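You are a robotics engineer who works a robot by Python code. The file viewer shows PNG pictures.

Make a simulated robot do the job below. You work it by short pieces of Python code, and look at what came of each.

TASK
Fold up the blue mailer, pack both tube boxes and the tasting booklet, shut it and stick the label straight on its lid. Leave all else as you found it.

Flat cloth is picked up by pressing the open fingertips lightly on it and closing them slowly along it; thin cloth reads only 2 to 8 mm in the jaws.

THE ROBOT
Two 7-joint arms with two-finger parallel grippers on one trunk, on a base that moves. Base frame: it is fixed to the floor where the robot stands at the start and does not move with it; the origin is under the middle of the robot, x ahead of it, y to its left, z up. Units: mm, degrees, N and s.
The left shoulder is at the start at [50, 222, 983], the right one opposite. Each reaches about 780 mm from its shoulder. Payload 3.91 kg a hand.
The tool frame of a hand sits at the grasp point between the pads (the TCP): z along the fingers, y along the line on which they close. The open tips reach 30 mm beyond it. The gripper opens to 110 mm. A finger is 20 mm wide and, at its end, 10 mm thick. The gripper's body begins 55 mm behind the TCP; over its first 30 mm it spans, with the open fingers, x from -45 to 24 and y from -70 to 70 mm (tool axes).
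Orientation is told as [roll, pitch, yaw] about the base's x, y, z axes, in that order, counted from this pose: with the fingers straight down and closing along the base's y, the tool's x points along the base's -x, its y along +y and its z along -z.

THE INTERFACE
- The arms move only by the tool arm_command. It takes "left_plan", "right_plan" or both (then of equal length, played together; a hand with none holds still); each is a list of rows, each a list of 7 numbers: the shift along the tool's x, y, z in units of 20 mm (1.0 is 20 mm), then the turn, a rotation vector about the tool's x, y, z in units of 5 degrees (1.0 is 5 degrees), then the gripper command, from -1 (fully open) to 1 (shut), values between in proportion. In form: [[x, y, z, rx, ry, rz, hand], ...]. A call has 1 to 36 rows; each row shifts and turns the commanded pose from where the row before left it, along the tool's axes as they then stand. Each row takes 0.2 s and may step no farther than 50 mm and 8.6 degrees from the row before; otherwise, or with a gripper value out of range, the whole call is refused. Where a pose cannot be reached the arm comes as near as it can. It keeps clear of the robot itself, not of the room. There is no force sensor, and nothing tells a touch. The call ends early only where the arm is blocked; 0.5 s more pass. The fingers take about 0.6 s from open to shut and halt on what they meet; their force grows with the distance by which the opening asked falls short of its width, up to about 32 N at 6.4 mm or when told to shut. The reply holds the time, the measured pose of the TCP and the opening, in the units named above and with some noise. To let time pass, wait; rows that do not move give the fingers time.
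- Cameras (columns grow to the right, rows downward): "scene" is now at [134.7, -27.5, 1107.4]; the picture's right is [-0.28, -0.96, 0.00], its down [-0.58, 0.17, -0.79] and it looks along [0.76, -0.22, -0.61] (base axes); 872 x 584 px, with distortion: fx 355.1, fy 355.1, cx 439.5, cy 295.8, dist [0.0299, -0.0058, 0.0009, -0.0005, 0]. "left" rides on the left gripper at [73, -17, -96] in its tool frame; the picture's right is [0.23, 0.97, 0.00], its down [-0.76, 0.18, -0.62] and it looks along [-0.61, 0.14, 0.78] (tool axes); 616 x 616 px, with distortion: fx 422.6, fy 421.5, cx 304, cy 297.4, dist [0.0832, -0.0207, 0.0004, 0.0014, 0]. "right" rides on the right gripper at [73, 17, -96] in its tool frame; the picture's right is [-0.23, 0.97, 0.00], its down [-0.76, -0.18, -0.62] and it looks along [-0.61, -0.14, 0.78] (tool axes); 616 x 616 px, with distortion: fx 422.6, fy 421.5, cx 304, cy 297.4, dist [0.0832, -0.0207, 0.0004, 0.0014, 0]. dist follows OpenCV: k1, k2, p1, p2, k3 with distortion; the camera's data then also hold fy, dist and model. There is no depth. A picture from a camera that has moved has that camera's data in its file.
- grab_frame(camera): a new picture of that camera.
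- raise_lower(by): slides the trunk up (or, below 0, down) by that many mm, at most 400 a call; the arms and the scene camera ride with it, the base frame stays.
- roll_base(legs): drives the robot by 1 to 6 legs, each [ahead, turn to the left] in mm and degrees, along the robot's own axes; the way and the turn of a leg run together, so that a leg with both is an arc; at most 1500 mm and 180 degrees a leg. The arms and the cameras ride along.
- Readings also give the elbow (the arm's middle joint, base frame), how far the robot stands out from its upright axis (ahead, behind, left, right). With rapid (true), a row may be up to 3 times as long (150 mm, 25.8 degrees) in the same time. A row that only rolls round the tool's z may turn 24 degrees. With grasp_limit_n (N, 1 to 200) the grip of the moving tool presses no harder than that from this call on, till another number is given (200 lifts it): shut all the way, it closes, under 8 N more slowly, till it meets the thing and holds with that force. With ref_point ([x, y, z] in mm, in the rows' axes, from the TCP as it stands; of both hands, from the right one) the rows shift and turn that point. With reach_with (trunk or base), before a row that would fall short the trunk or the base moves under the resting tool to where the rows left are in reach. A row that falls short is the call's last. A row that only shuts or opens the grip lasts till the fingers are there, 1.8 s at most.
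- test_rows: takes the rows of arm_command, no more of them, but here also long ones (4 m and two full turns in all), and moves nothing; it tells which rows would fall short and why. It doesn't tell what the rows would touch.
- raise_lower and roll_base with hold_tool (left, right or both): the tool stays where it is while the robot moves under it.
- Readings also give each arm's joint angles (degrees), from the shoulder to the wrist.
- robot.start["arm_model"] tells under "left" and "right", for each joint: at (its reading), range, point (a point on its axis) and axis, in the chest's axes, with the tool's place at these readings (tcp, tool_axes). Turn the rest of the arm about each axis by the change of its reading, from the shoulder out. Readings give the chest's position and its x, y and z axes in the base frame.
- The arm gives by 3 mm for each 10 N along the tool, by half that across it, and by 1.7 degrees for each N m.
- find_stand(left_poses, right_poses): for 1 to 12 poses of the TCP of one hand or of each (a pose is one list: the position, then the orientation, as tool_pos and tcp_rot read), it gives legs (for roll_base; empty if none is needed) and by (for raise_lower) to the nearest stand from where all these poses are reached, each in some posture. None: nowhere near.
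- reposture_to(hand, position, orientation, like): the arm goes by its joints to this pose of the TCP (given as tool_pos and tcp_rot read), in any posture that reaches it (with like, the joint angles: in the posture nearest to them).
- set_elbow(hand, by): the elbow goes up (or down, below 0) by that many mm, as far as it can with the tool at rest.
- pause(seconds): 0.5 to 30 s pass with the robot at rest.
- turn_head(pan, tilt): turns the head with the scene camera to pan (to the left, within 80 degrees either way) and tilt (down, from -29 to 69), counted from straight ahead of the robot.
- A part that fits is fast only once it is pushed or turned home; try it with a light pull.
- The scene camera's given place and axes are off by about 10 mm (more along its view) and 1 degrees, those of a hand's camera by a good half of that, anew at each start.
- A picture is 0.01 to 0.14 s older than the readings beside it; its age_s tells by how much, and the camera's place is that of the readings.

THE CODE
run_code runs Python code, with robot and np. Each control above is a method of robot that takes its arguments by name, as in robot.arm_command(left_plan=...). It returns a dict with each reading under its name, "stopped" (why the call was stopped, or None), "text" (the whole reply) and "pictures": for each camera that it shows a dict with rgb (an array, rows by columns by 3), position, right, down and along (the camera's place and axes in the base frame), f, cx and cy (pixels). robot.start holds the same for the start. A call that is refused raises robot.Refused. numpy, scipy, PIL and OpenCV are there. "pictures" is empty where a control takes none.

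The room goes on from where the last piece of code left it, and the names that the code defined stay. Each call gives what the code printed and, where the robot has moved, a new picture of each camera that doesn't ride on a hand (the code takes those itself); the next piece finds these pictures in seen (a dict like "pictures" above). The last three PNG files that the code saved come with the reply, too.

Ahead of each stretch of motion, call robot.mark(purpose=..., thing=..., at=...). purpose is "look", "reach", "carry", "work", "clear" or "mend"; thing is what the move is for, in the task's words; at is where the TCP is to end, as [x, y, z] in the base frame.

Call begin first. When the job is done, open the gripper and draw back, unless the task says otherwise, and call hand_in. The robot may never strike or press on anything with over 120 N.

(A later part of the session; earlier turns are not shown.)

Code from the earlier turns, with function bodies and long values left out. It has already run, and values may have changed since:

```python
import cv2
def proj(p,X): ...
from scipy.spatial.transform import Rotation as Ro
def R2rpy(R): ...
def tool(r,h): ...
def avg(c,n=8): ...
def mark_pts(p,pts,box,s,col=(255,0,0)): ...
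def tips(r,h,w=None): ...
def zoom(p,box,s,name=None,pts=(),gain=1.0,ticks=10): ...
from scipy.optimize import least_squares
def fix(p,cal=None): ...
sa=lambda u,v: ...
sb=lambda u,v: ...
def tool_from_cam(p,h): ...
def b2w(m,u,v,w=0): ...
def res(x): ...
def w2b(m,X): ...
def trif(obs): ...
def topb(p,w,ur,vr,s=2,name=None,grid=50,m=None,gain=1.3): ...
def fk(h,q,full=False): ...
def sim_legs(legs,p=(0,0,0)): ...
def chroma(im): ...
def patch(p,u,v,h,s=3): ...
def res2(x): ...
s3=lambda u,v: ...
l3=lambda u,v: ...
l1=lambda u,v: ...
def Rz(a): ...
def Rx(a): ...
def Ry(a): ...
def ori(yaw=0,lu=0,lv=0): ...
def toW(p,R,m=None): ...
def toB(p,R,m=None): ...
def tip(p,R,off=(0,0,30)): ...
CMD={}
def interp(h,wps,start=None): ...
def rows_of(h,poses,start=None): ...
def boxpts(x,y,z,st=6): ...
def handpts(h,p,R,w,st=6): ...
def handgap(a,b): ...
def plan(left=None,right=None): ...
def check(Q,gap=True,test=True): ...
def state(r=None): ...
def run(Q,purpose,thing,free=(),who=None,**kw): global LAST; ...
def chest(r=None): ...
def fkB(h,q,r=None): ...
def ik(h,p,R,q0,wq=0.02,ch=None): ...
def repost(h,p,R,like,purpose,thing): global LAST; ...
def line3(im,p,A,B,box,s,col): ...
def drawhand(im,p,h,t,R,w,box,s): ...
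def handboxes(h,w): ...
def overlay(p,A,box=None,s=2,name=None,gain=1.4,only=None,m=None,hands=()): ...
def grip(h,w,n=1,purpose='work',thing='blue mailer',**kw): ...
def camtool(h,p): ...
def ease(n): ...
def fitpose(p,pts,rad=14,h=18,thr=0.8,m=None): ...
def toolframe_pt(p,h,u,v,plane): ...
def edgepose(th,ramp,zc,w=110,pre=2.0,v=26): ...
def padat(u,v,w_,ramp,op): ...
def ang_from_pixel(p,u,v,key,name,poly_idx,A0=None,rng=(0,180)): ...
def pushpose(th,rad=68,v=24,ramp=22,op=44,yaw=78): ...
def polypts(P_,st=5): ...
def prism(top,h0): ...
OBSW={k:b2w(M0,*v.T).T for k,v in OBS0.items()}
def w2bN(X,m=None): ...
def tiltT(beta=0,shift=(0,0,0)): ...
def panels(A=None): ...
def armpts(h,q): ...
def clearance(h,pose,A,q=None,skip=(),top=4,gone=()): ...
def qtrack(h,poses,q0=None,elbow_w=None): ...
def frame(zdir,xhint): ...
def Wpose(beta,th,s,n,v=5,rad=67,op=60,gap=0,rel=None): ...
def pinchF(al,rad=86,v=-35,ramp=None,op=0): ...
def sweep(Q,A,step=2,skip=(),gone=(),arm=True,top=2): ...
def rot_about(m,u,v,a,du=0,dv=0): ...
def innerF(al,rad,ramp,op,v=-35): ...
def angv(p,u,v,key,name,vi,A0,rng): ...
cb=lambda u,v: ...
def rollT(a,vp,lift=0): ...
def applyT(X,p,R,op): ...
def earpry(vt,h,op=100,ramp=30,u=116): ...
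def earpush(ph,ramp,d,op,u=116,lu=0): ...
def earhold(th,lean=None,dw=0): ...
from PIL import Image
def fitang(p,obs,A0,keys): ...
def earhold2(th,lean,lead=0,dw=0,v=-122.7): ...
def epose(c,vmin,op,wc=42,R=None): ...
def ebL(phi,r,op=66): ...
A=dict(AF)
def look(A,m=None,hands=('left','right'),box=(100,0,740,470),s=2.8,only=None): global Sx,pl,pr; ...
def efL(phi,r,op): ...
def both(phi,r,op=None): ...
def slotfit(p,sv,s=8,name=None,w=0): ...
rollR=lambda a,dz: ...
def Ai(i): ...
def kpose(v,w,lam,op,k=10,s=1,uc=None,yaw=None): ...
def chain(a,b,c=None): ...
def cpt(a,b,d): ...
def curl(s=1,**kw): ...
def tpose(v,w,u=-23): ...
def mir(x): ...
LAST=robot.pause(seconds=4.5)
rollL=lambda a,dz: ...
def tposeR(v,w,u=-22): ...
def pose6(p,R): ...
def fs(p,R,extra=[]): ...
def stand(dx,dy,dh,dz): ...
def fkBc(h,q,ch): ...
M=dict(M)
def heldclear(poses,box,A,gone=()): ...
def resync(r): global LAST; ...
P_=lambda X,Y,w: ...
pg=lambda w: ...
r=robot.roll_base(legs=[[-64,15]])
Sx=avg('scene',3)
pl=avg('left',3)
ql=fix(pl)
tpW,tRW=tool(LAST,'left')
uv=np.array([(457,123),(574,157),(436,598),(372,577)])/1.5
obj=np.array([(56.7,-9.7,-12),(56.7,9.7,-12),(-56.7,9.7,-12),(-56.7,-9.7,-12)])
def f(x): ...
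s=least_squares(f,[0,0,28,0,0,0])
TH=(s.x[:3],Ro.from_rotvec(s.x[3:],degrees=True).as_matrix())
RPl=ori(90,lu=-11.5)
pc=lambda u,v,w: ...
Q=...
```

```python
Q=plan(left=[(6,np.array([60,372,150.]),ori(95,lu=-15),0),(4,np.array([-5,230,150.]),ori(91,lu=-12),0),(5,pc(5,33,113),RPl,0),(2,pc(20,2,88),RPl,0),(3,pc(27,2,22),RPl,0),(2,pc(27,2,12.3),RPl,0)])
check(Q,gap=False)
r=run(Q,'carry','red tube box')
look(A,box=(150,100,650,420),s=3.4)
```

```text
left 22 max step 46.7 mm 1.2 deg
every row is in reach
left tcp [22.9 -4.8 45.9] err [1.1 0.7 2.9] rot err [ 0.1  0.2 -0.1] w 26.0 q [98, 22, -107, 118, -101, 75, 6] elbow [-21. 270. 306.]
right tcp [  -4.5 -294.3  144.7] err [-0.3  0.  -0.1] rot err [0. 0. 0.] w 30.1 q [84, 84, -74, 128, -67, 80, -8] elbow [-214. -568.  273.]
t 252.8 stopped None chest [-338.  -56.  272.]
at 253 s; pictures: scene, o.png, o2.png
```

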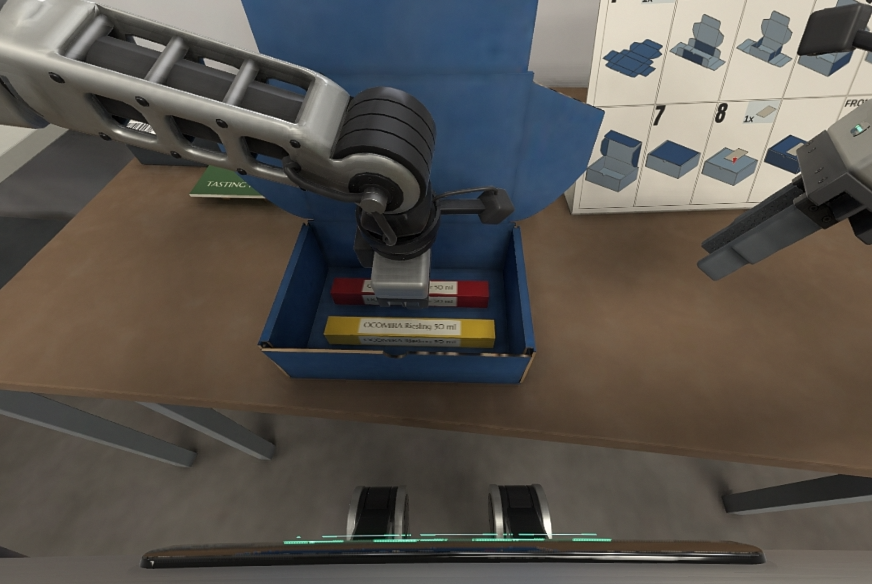

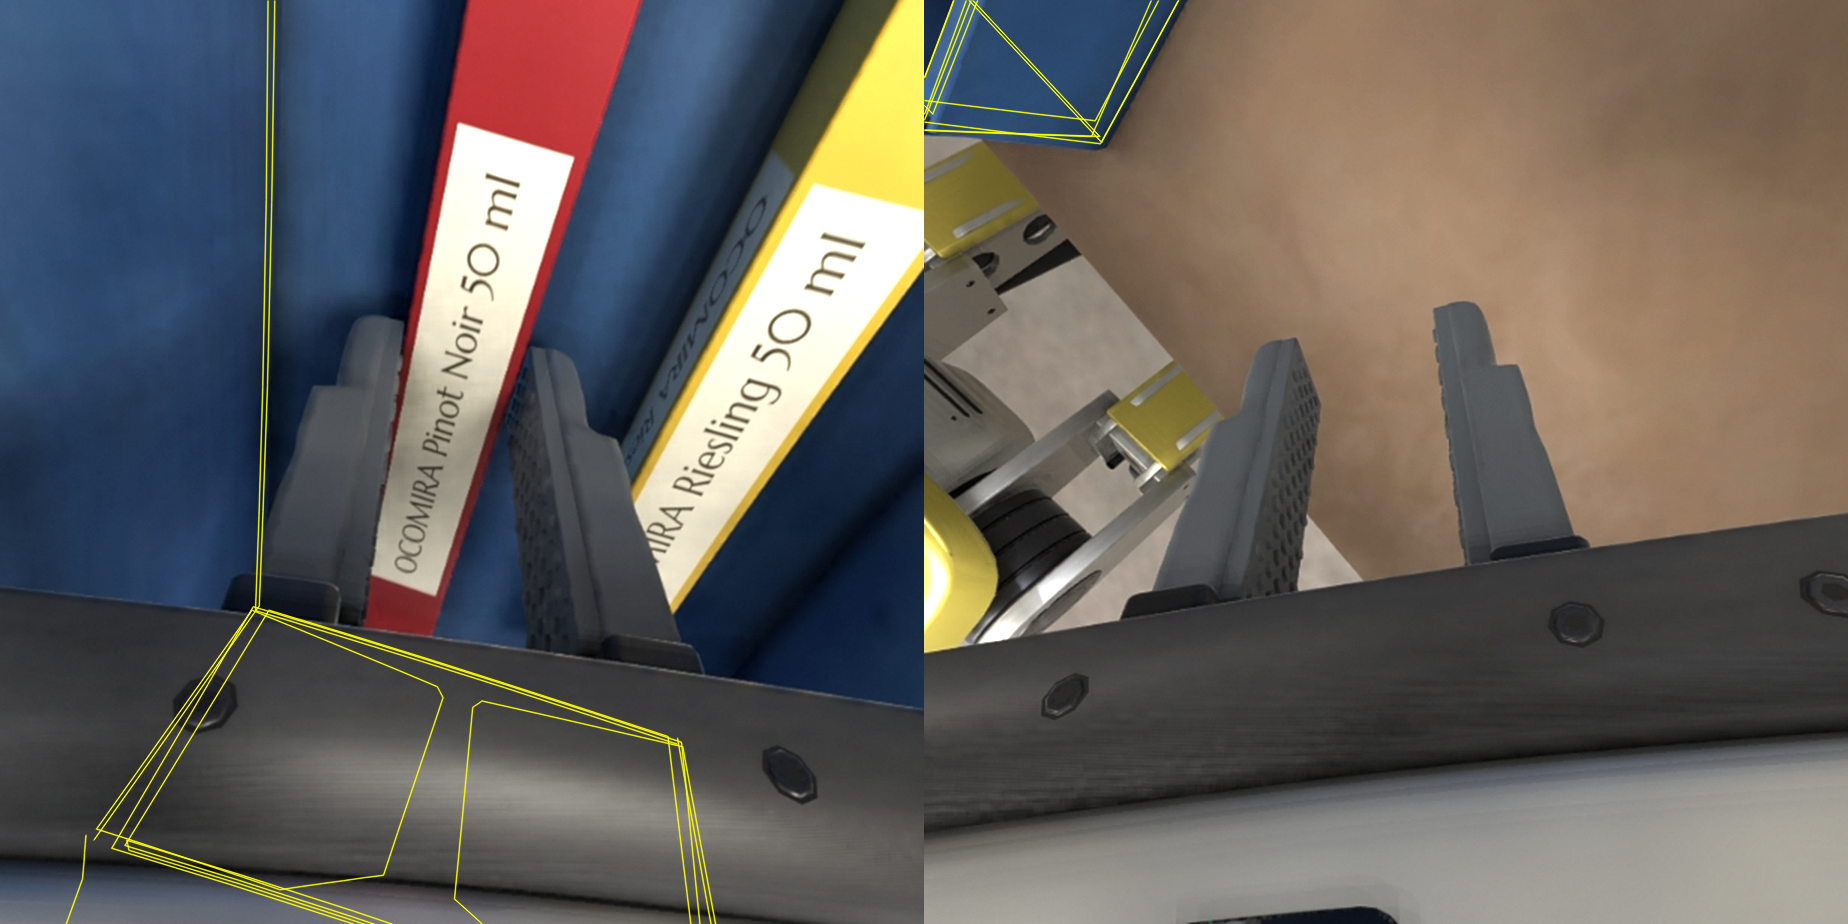

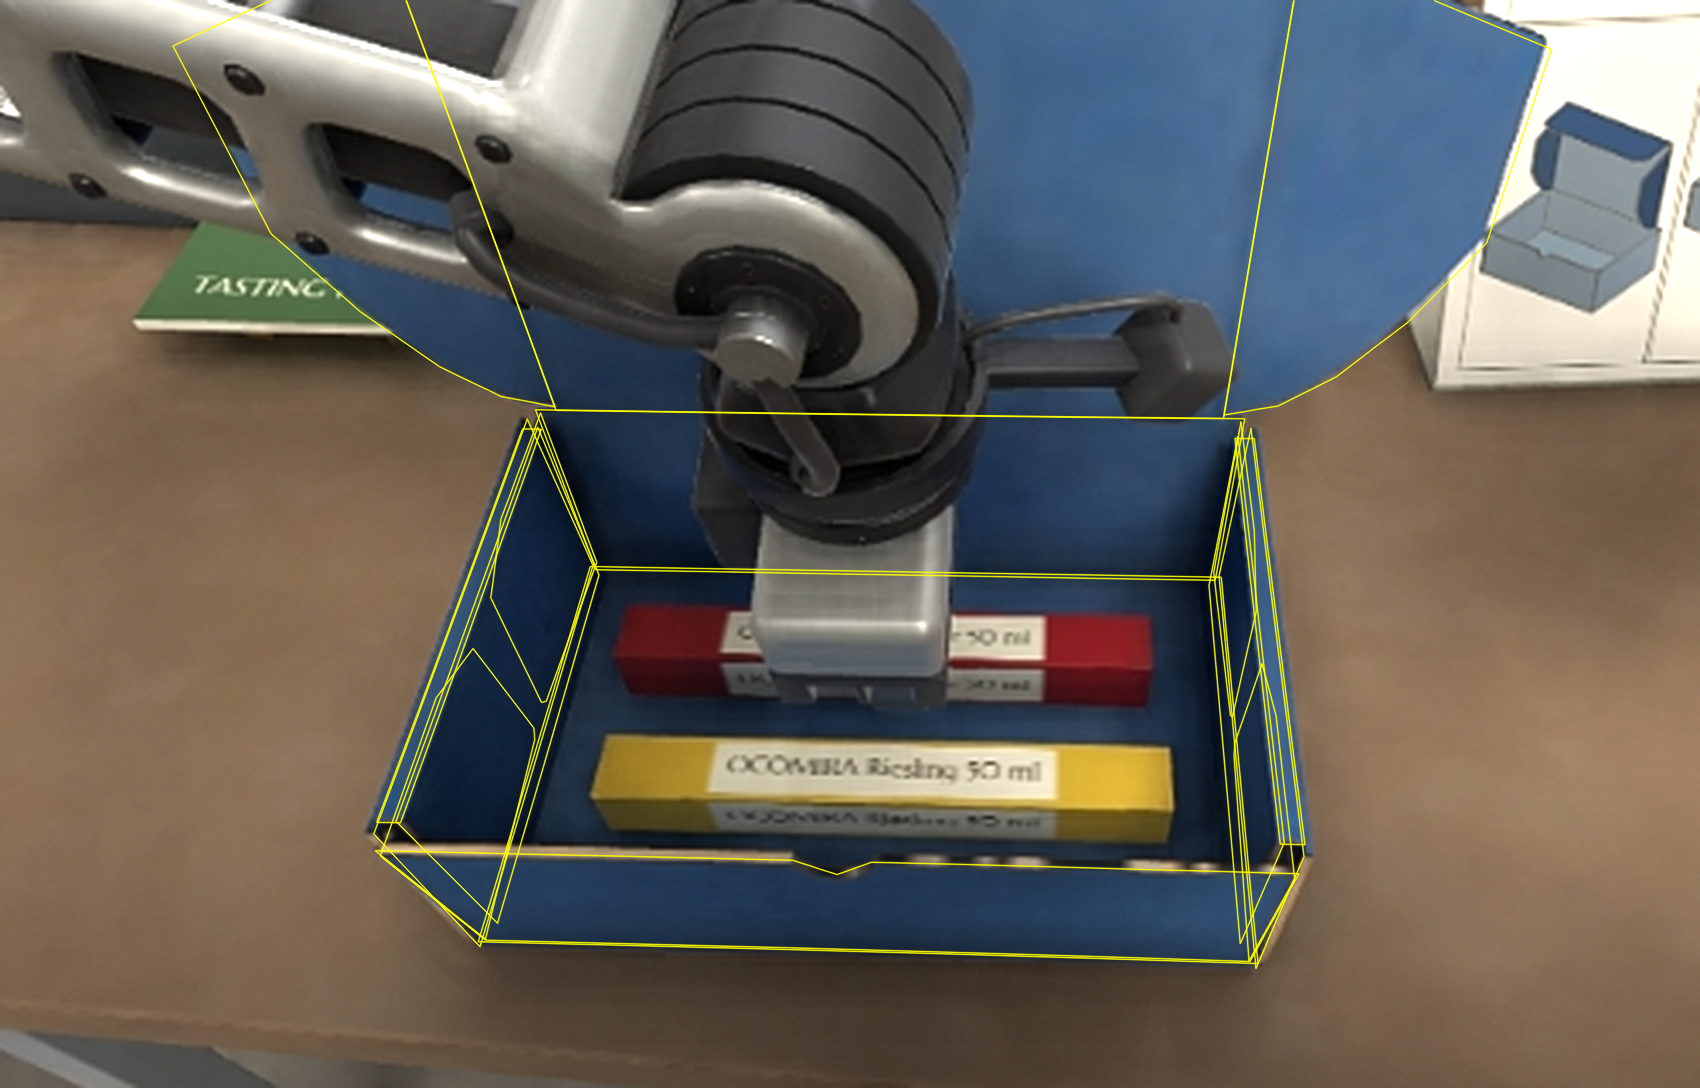

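```python
p0,R0b=toB(*CMD['left'][:2])
y=w2bN(OBSW['book']); top=y[y[:,2]>17]; bc=top.mean(0); print(bc)
RBk=ori(89.2)
Q=plan(left=[(2,p0-[0,0,0.5],RPl,42),(3,p0+[-14,6,82],RPl,44),(6,np.array([0,225,140.]),ori(90,lu=-6),70),(4,np.array([95,325,130.]),ori(90,lu=-3),100),(5,np.array([bc[0]-6,bc[1]+4,100.]),RBk,110),(2,np.array([bc[0],bc[1],72.]),RBk,110)])
check(Q); sweep({'left':Q['left'][3:]},A,step=1)
```

```text
[250.26740538 276.51450529  18.7       ]
left 22 max step 49.0 mm 0.9 deg
hand gap ((161, 'cam', 'tip-1'), 0) end ((487, 'cam', 'cam'), 21)
every row is in reach
left [(23, 'tip-1', 'book', 18), (24, 'tip+1', 'book', 18), (27, 'tip+1', 'iL', 4), (27, 'tip+1', 'mL', 4), (27, 'tip+1', 'sL', 5), (29, 'tip+1', 'efL', 4), (36, 'tip-1', 'b', 0), (36, 'tip-1', 'lid', 0)] q_end [  93.   29. -101.   43.  -81.   85.  -80.]
at 253 s; pictures: scene
```

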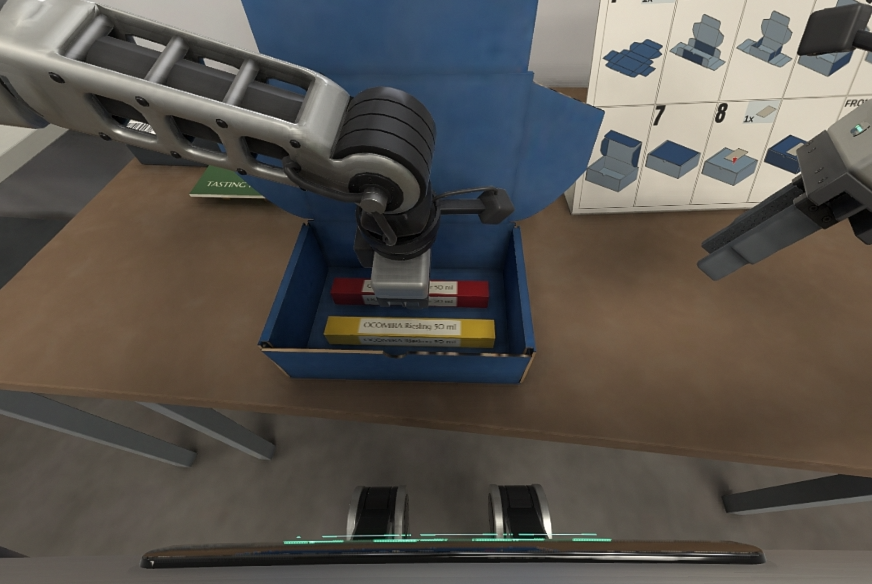

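```python
r=run({'left':Q['left'][:5]},'clear','red tube box')
r=run({'left':Q['left'][5:]},'reach','tasting booklet')
pl=avg('left',3); ql=fix(pl)
a=topb(ql,20,(170,330),(180,370),5,None,grid=25,gain=1.2)
Image.fromarray(np.hstack([a,cv2.resize(pl['rgb'].astype(np.uint8),(a.shape[0],a.shape[0]))])).save('y.png')
```

```text
left tcp [  7.9   0.3 125.7] err [ 0.2 -0.2  0.7] rot err [-0.  -0.  -0.2] w 48.8 q [107, 25, -98, 122, -89, 82, 4] elbow [-36. 288. 349.]
right tcp [  -4.5 -294.3  144.7] err [-0.3  0.  -0.1] rot err [0.1 0.1 0. ] w 30.1 q [84, 84, -74, 128, -67, 80, -8] elbow [-214. -568.  273.]
t 254.7 stopped None chest [-338.  -56.  272.]
left tcp [252.5 276.4  72.2] err [ 2.3 -0.1  0.2] rot err [-0.  -0.1  0.1] w 107.8 q [93, 30, -101, 43, -81, 86, -80] elbow [-36. 305. 281.]
right tcp [  -4.5 -294.3  144.7] err [-0.3  0.  -0.1] rot err [0. 0. 0.] w 30.1 q [84, 84, -74, 128, -67, 80, -7] elbow [-214. -568.  269.]
t 259.1 stopped None chest [-336.  -57.  271.]
at 259 s; pictures: scene, y.png
```

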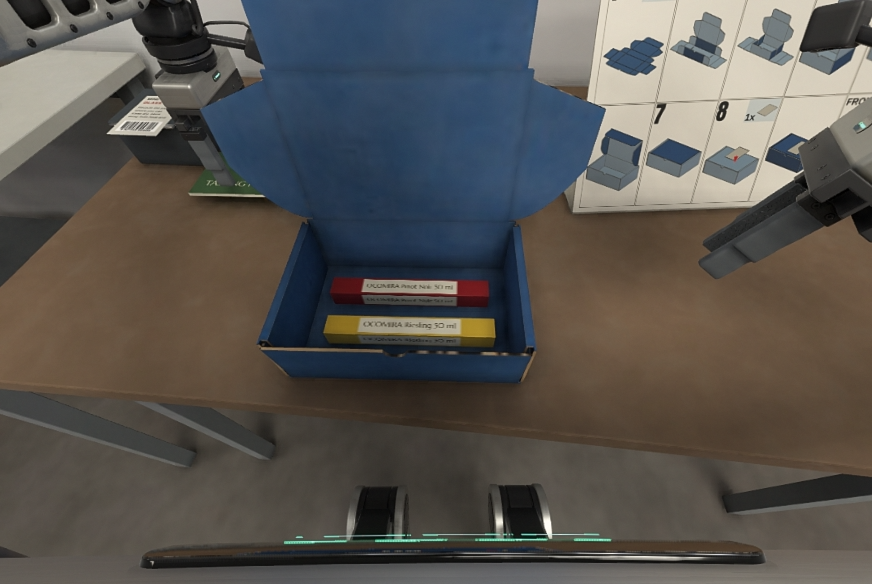

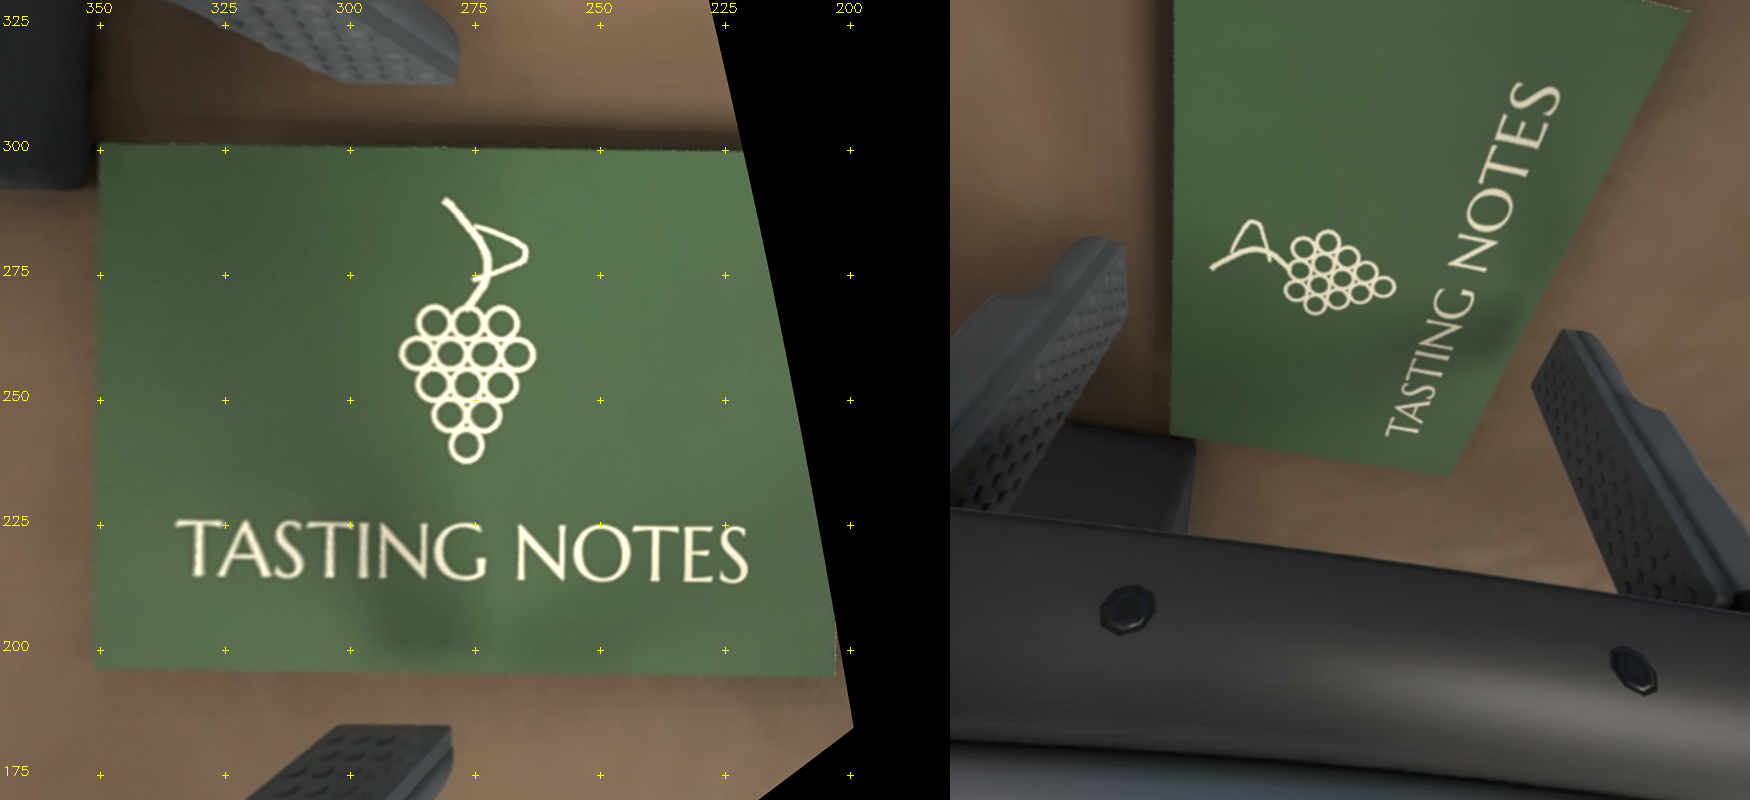

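```python
RBk=ori(89.3)
Q=plan(left=[(2,np.array([245.8,277,55.]),RBk,110)])
r=run(Q,'reach','tasting booklet',grasp_limit_n=200)
pl=avg('left',3); ql=fix(pl)
a=topb(ql,20,(170,330),(180,370),5,None,grid=25,gain=1.2)
Image.fromarray(np.hstack([a,cv2.resize(pl['rgb'].astype(np.uint8),(a.shape[0],a.shape[0]))])).save('y.png')
print(np.array(rows_of('left',[CMD['left']])))
```

```text
left tcp [245.7 277.3  56.9] err [-0.1  0.3  1.9] rot err [ 0.1 -0.1  0. ] w 107.8 q [92, 31, -101, 46, -82, 84, -79] elbow [-38. 316. 275.]
right tcp [  -4.5 -294.3  144.8] err [-0.3  0.   0. ] rot err [0. 0. 0.] w 30.1 q [84, 84, -74, 128, -67, 80, -7] elbow [-214. -568.  269.]
t 259.9 stopped None chest [-336.  -57.  271.]
[[ 0.  0.  0.  0.  0.  0. -1.]]
at 260 s; pictures: scene, y.png
```

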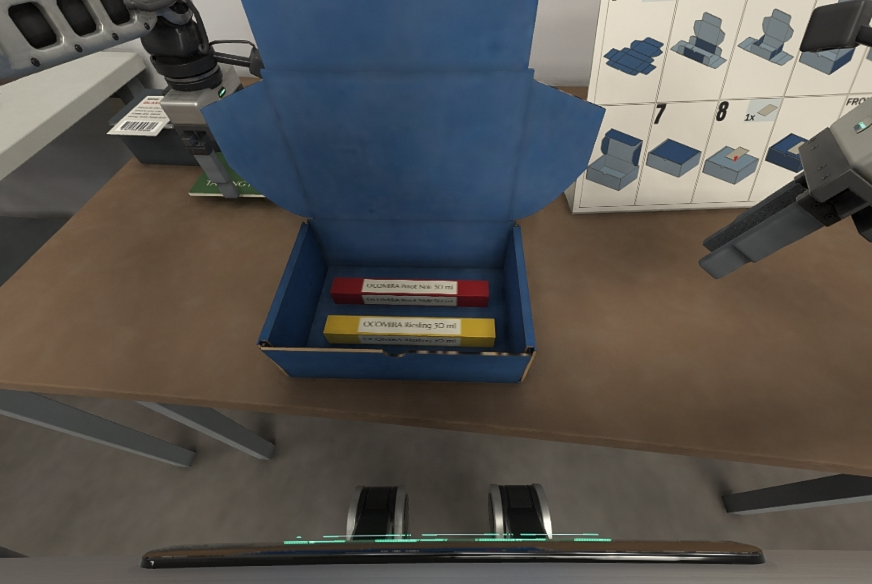

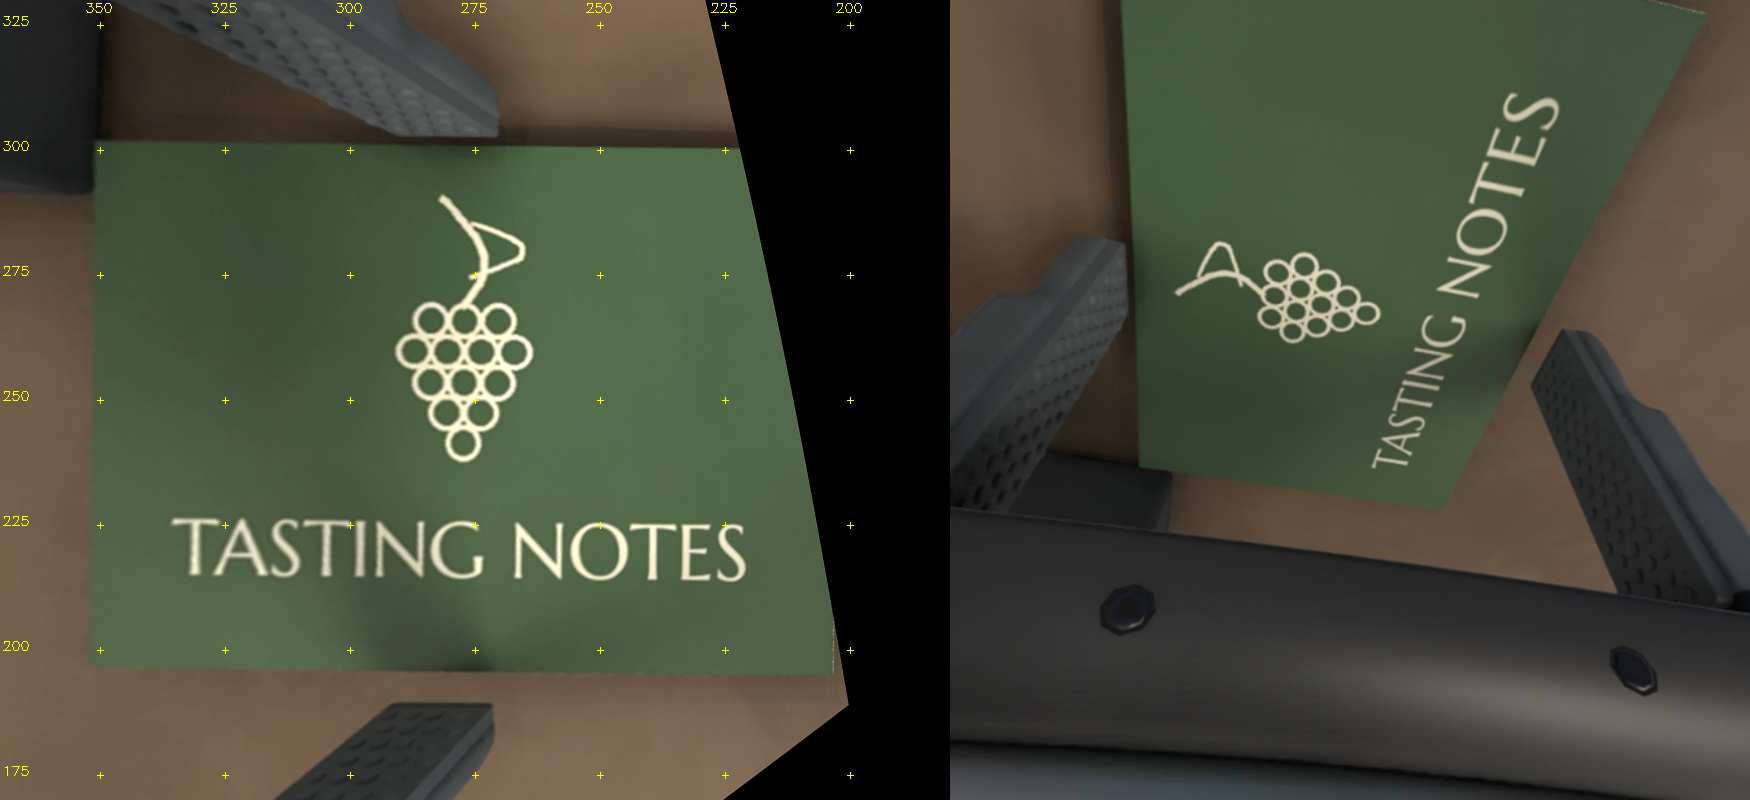

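```python
Q=plan(left=[(1,np.array([246.8,277.5,54.]),RBk,103),(1,np.array([247.3,277.5,52.5]),RBk,110),(1,np.array([247.3,277.5,51.5]),RBk,110)])
r=run(Q,'reach','tasting booklet')
pl=avg('left',3); ql=fix(pl)
a=topb(ql,20,(170,330),(220,330),6,None,grid=25,gain=1.2)
Image.fromarray(a).save('y.png')
```

```text
left tcp [248.3 277.5  53.7] err [1.  0.  2.2] rot err [ 0.1 -0.1  0. ] w 110.0 q [91, 30, -101, 45, -82, 83, -79] elbow [-40. 312. 272.]
right tcp [  -4.5 -294.3  144.8] err [-0.3  0.   0. ] rot err [0. 0. 0.] w 30.1 q [84, 84, -74, 128, -67, 80, -7] elbow [-214. -568.  269.]
t 260.8 stopped None chest [-336.  -57.  271.]
at 261 s; pictures: scene, y.png
```

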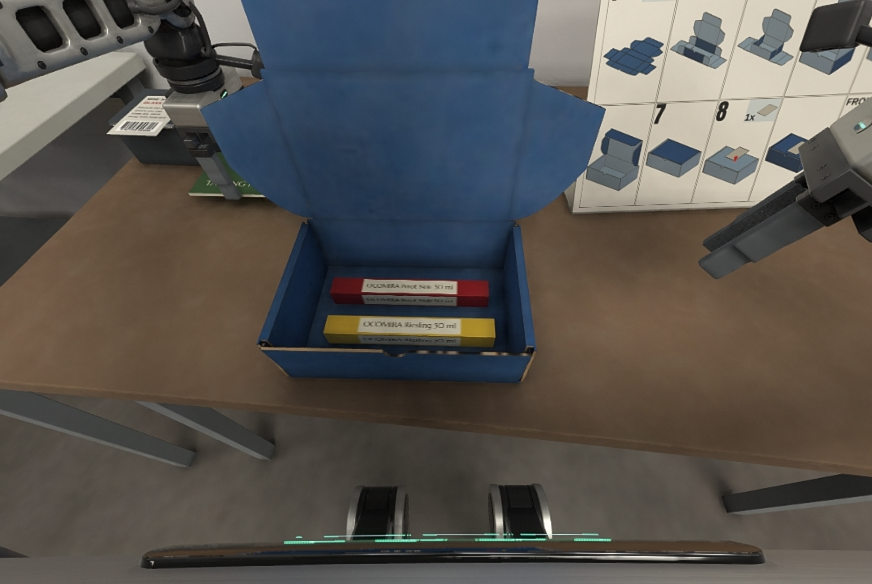

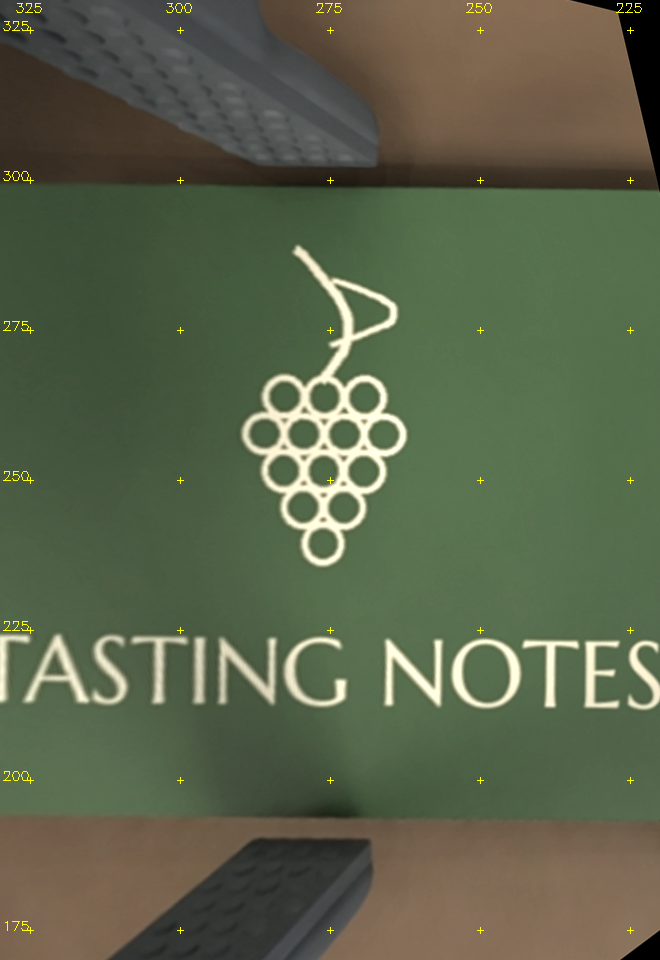

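```python
Q=plan(left=[(3,np.array([246.9,277.5,37.5]),RBk,110)])
r=run(Q,'reach','tasting booklet')
e=toB(*tool(r,'left'))[0]
if e[2]<42:
    r=grip('left',0,1,'reach','tasting booklet',grasp_limit_n=8)
pl=avg('left',2); Image.fromarray(pl['rgb'].astype(np.uint8)).resize((924,924)).save('h.png')
```

```text
left tcp [248.7 277.2  39.1] err [ 1.8 -0.3  1.6] rot err [ 0.1 -0.1  0.1] w 110.0 q [90, 30, -101, 44, -82, 82, -80] elbow [-35. 310. 266.]
right tcp [  -4.5 -294.3  144.8] err [-0.3  0.   0. ] rot err [0. 0. 0.] w 30.1 q [84, 84, -74, 128, -67, 80, -7] elbow [-214. -568.  269.]
t 261.8 stopped None chest [-336.  -57.  271.]
left tcp [248.7 277.2  38.9] err [ 1.8 -0.3  1.4] rot err [ 0.1 -0.1  0.1] w 104.6 q [90, 30, -101, 44, -82, 82, -80] elbow [-35. 310. 266.]
right tcp [  -4.5 -294.3  144.8] err [-0.3  0.   0. ] rot err [0. 0. 0.] w 30.1 q [84, 84, -74, 128, -67, 80, -7] elbow [-214. -568.  269.]
t 262.7 stopped None chest [-336.  -57.  271.]
at 263 s; pictures: scene, h.png
```

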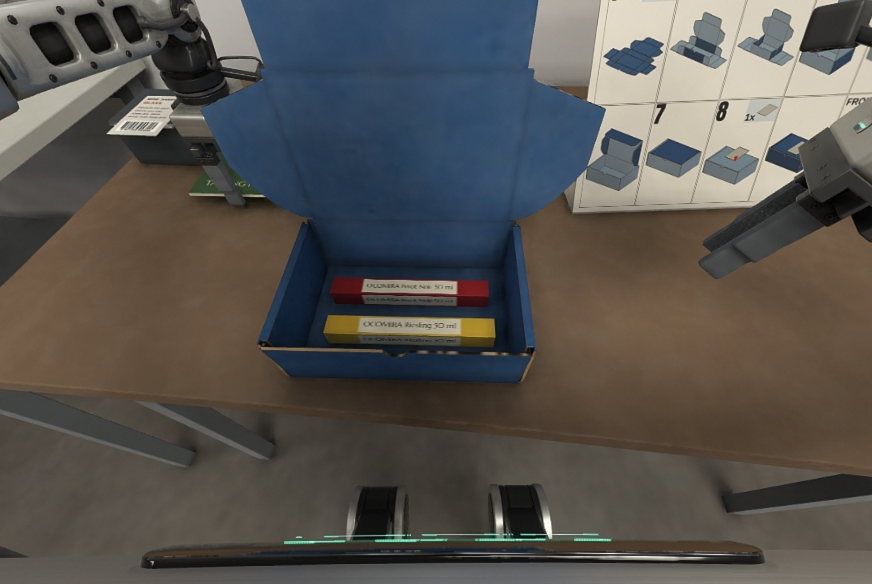

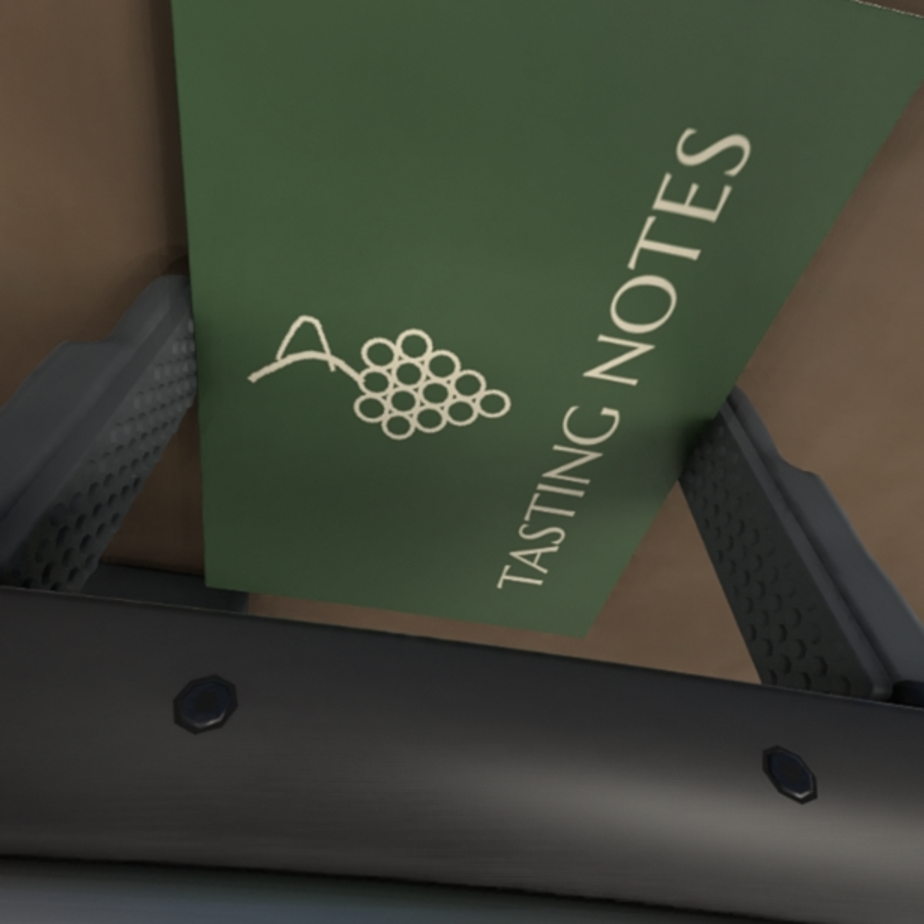

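```python
del OBSW['book']
Q=plan(left=[(3,np.array([243,280,95.]),RBk,0),(5,np.array([100,320,132.]),ori(90),0),(4,np.array([-5,225,135.]),ori(90),0),(6,np.array([-2,25,132.]),ori(90),0),(2,np.array([0,1,108.]),ori(90),0),(3,np.array([0,0,56.]),ori(90),0),(2,np.array([0,0,46.]),ori(90),0)])
check(Q); sweep(Q,A,step=1); heldclear(Q['left'],((-74,74),(-52.5,52.5),(19,23)),A)
```

```text
left 25 max step 40.8 mm 0.1 deg
hand gap ((166, 'cam', 'tip-1'), 23) end ((166, 'cam', 'tip-1'), 24)
every row is in reach
left [(16, 'tip+1', 'base', 24), (16, 'tip-1', 'base', 24), (18, 'tip+1', 'table', 24), (18, 'tip-1', 'table', 24), (27, 'tip+1', 'iL', 14), (27, 'tip+1', 'mL', 14), (27, 'tip+1', 'sL', 14), (27, 'tip-1', 'iL', 14)] q_end [  97.   24. -104.  117.  -89.   77.   -0.]
held [((22, 2), 'disp'), ((23, 24), 'base'), ((27, 24), 'b'), ((27, 24), 'f'), ((28, 10), 'dL'), ((32, 16), 'iL'), ((32, 16), 'sL')]
at 263 s; pictures: scene
```

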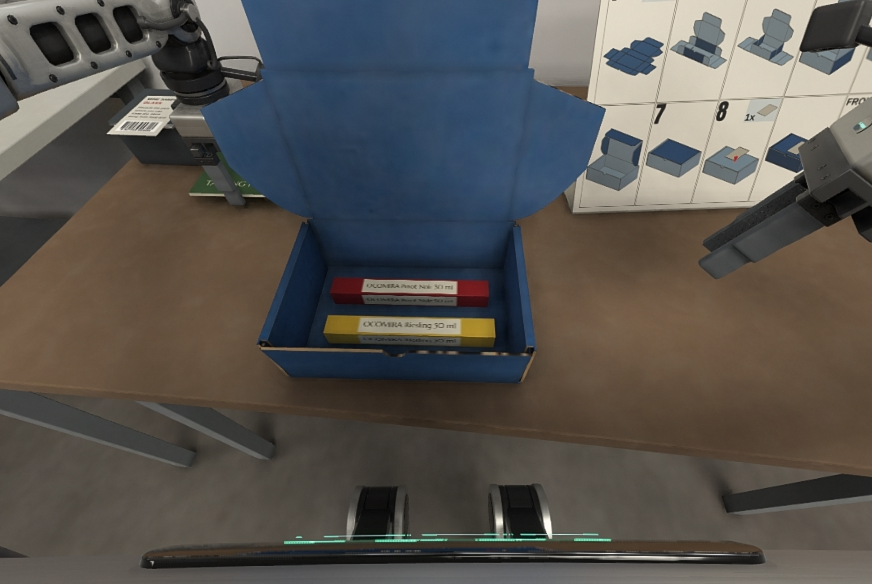

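```python
Q=plan(left=[(3,np.array([243,280,95.]),RBk,0),(5,np.array([100,322,132.]),ori(90),0),(4,np.array([-8,228,135.]),ori(90),0),(6,np.array([-2,25,132.]),ori(90),0),(2,np.array([2,1,108.]),ori(90),0),(3,np.array([3,0,56.]),ori(90),0),(2,np.array([3,0,46.]),ori(90),0)])
r=run(Q,'carry','tasting booklet')
look(A,box=(150,100,650,420),s=3.4)
```

```text
left tcp [ 3.4 -2.2 46.3] err [ 0.4 -2.2  0.3] rot err [ 0.   0.1 -0.1] w 104.6 q [98, 23, -105, 115, -88, 76, -1] elbow [-22. 274. 307.]
right tcp [  -4.6 -294.3  144.8] err [-0.4  0.   0. ] rot err [0. 0. 0.] w 30.1 q [84, 84, -74, 128, -67, 80, -7] elbow [-214. -568.  270.]
t 268.0 stopped None chest [-338.  -58.  271.]
at 268 s; pictures: scene, o.png, o2.png
```

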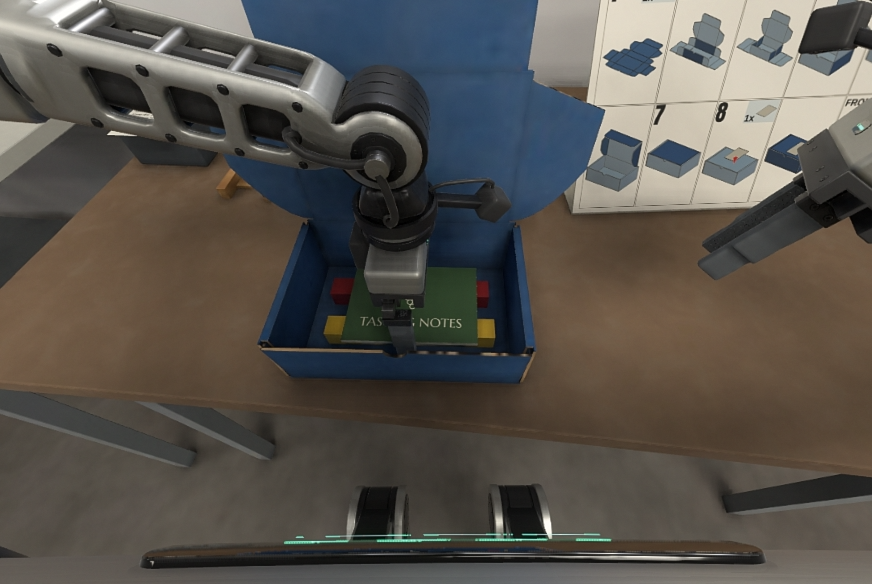

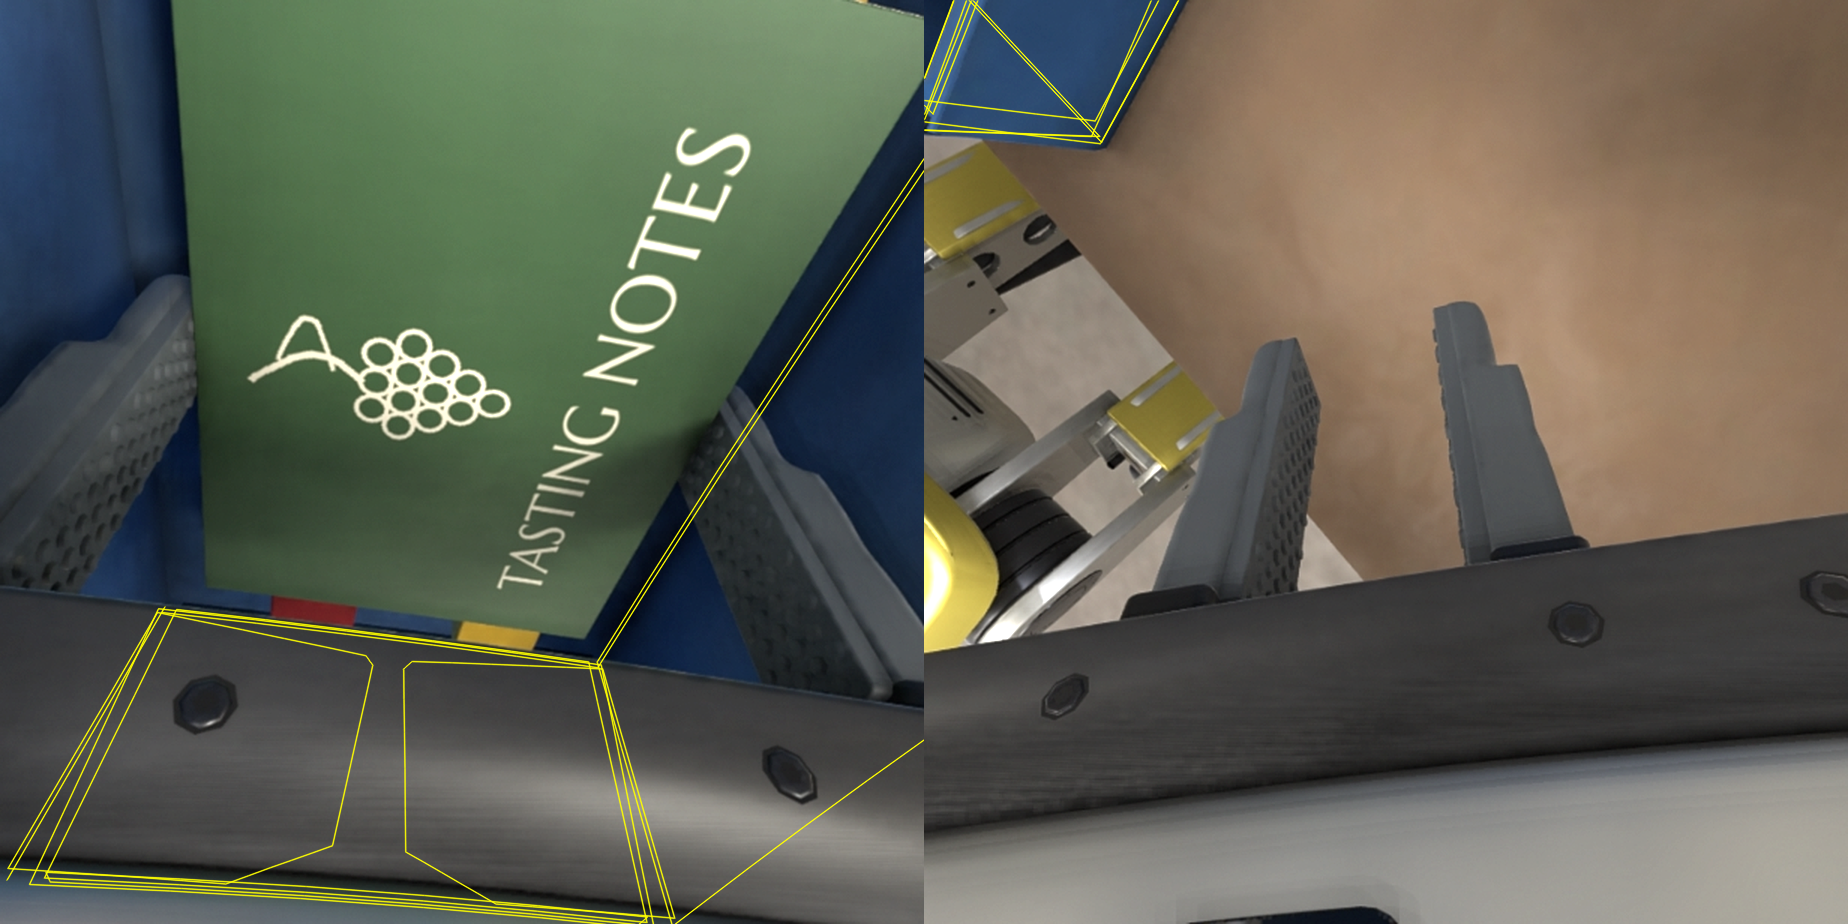

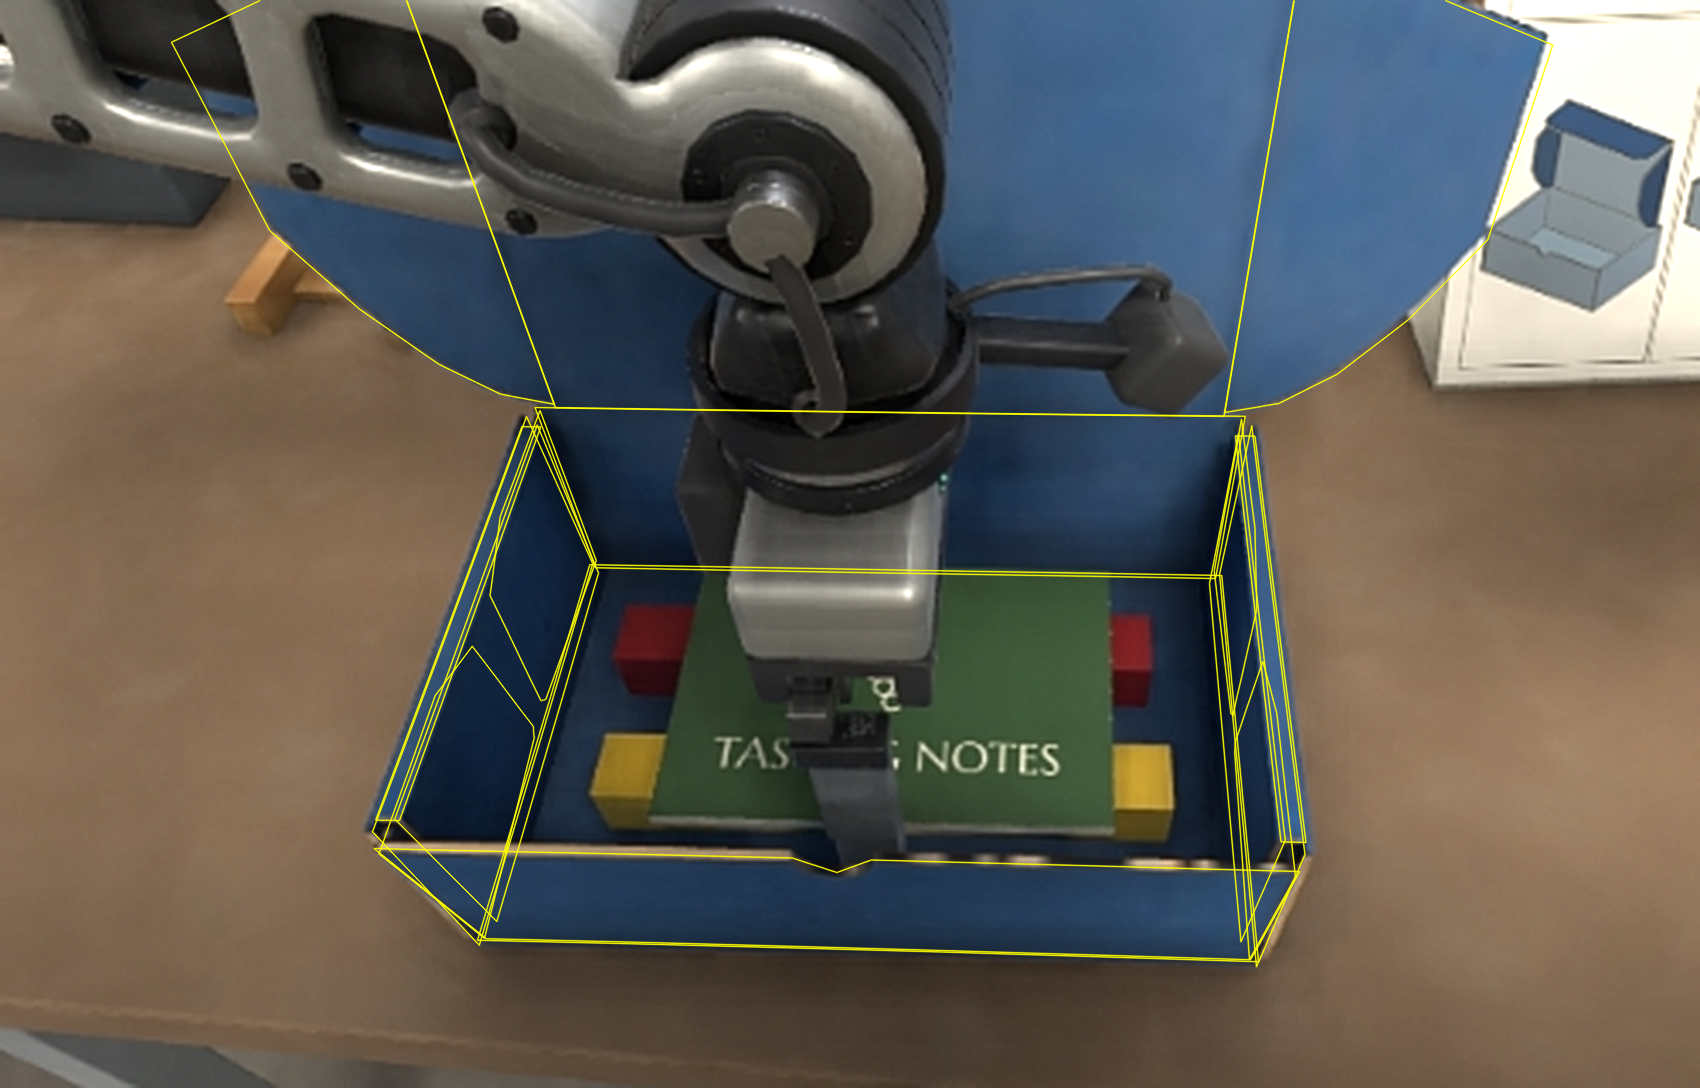

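```python
def lidframe(beta,b=84.5):
    H=np.array([78.7+78.8*np.cos(np.radians(b)),0,-0.9+78.8*np.sin(np.radians(b))]); c,s_=np.cos(np.radians(beta)),np.sin(np.radians(beta))
    return H,np.array([c,0,s_]),np.array([-s_,0,c])
def flap(s,th,beta,rho=35,a=112,d=56,b=84.5,back=0):
    H,ea,n=lidframe(beta,b); ed=s*np.cos(np.radians(th))*np.array([0,1.,0])+np.sin(np.radians(th))*n
    cr,sr=np.cos(np.radians(rho)),np.sin(np.radians(rho)); z=-(cr*ea+sr*ed); x=sr*ea-cr*ed
    return H+[0,s*115.5,0]+a*ea+d*ed-back*z,np.column_stack([x,np.cross(z,x),z])
def track(h,seq,ch,q0):
    q=np.array(q0,float); out=[]
    for p,R in seq:
        q,e=ik(h,p,R,q,ch=ch); out.append((q.round().astype(int).tolist(),round(e)))
    return out
for back,dz in((100,80),(130,80),(130,0),(130,180),(160,80)):
  ch=stand(-back,0,0,dz)
  for rho in(30,):
    print('back',back,'dz',dz,'rho',rho)
    for h,s_ in(('left',1),('right',-1)):
        seq=[flap(s_,th,84.5,rho) for th in(0,30,60,93)]+[flap(s_,93,be,rho) for be in(100,115,130)]
        o=track(h,seq,ch,[90,60,-95,80,-70,70,-60]); print('  ',h,[o[i] for i in(0,3,5,6)])
```

```text
back 100 dz 80 rho 30
   left [([90, 40, -91, 63, -60, 84, -70], 0), ([99, 43, -97, 111, -108, 78, 71], 0), ([86, 50, -108, 137, -163, 82, 101], 0), ([109, 17, -146, 136, -163, 95, 147], 27)]
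   right [([91, 37, -92, 74, -62, 75, -53], 0), ([101, 27, -100, 106, -106, 81, 87], 0), ([94, 23, -113, 129, -151, 96, 120], 0), ([96, 8, -133, 128, -163, 106, 142], 0)]
back 130 dz 80 rho 30
   left [([90, 32, -90, 48, -60, 88, -76], 0), ([99, 40, -98, 103, -106, 76, 67], 0), ([85, 49, -105, 131, -161, 78, 98], 0), ([110, 18, -146, 131, -163, 88, 144], 27)]
   right [([91, 31, -91, 63, -61, 78, -58], 0), ([102, 25, -101, 99, -105, 78, 82], 0), ([95, 24, -113, 124, -151, 90, 116], 0), ([98, 10, -134, 124, -163, 100, 140], 0)]
back 130 dz 0 rho 30
   left [([98, 30, -89, 45, -58, 96, -73], 0), ([111, 39, -99, 100, -95, 80, 63], 0), ([102, 50, -105, 134, -144, 78, 95], 0), ([125, 26, -146, 139, -163, 81, 140], 9)]
   right [([98, 30, -89, 60, -58, 86, -55], 0), ([115, 24, -104, 96, -92, 79, 77], 0), ([112, 24, -112, 127, -134, 87, 116], 0), ([105, 17, -122, 131, -156, 101, 129], 0)]
back 130 dz 180 rho 30
   left [([80, 29, -90, 43, -61, 80, -83], 0), ([82, 39, -95, 101, -121, 71, 69], 0), ([103, 22, -146, 120, -163, 69, 137], 14), ([93, 12, -146, 115, -163, 90, 146], 47)]
   right [([81, 29, -93, 59, -63, 70, -64], 0), ([83, 25, -97, 97, -122, 77, 83], 0), ([85, 19, -124, 114, -163, 86, 125], 0), ([88, -2, -146, 109, -163, 96, 153], 6)]
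back 160 dz 80 rho 30
   left [([90, 20, -89, 25, -61, 94, -85], 0), ([99, 37, -99, 95, -105, 74, 62], 0), ([86, 48, -104, 125, -159, 73, 95], 0), ([111, 19, -146, 125, -163, 81, 142], 26)]
   right [([90, 24, -90, 48, -61, 82, -64], 0), ([102, 22, -103, 91, -103, 75, 77], 0), ([95, 24, -113, 118, -150, 85, 113], 0), ([100, 10, -134, 119, -163, 94, 139], 0)]
at 268 s; pictures: none, as the robot has not moved
```

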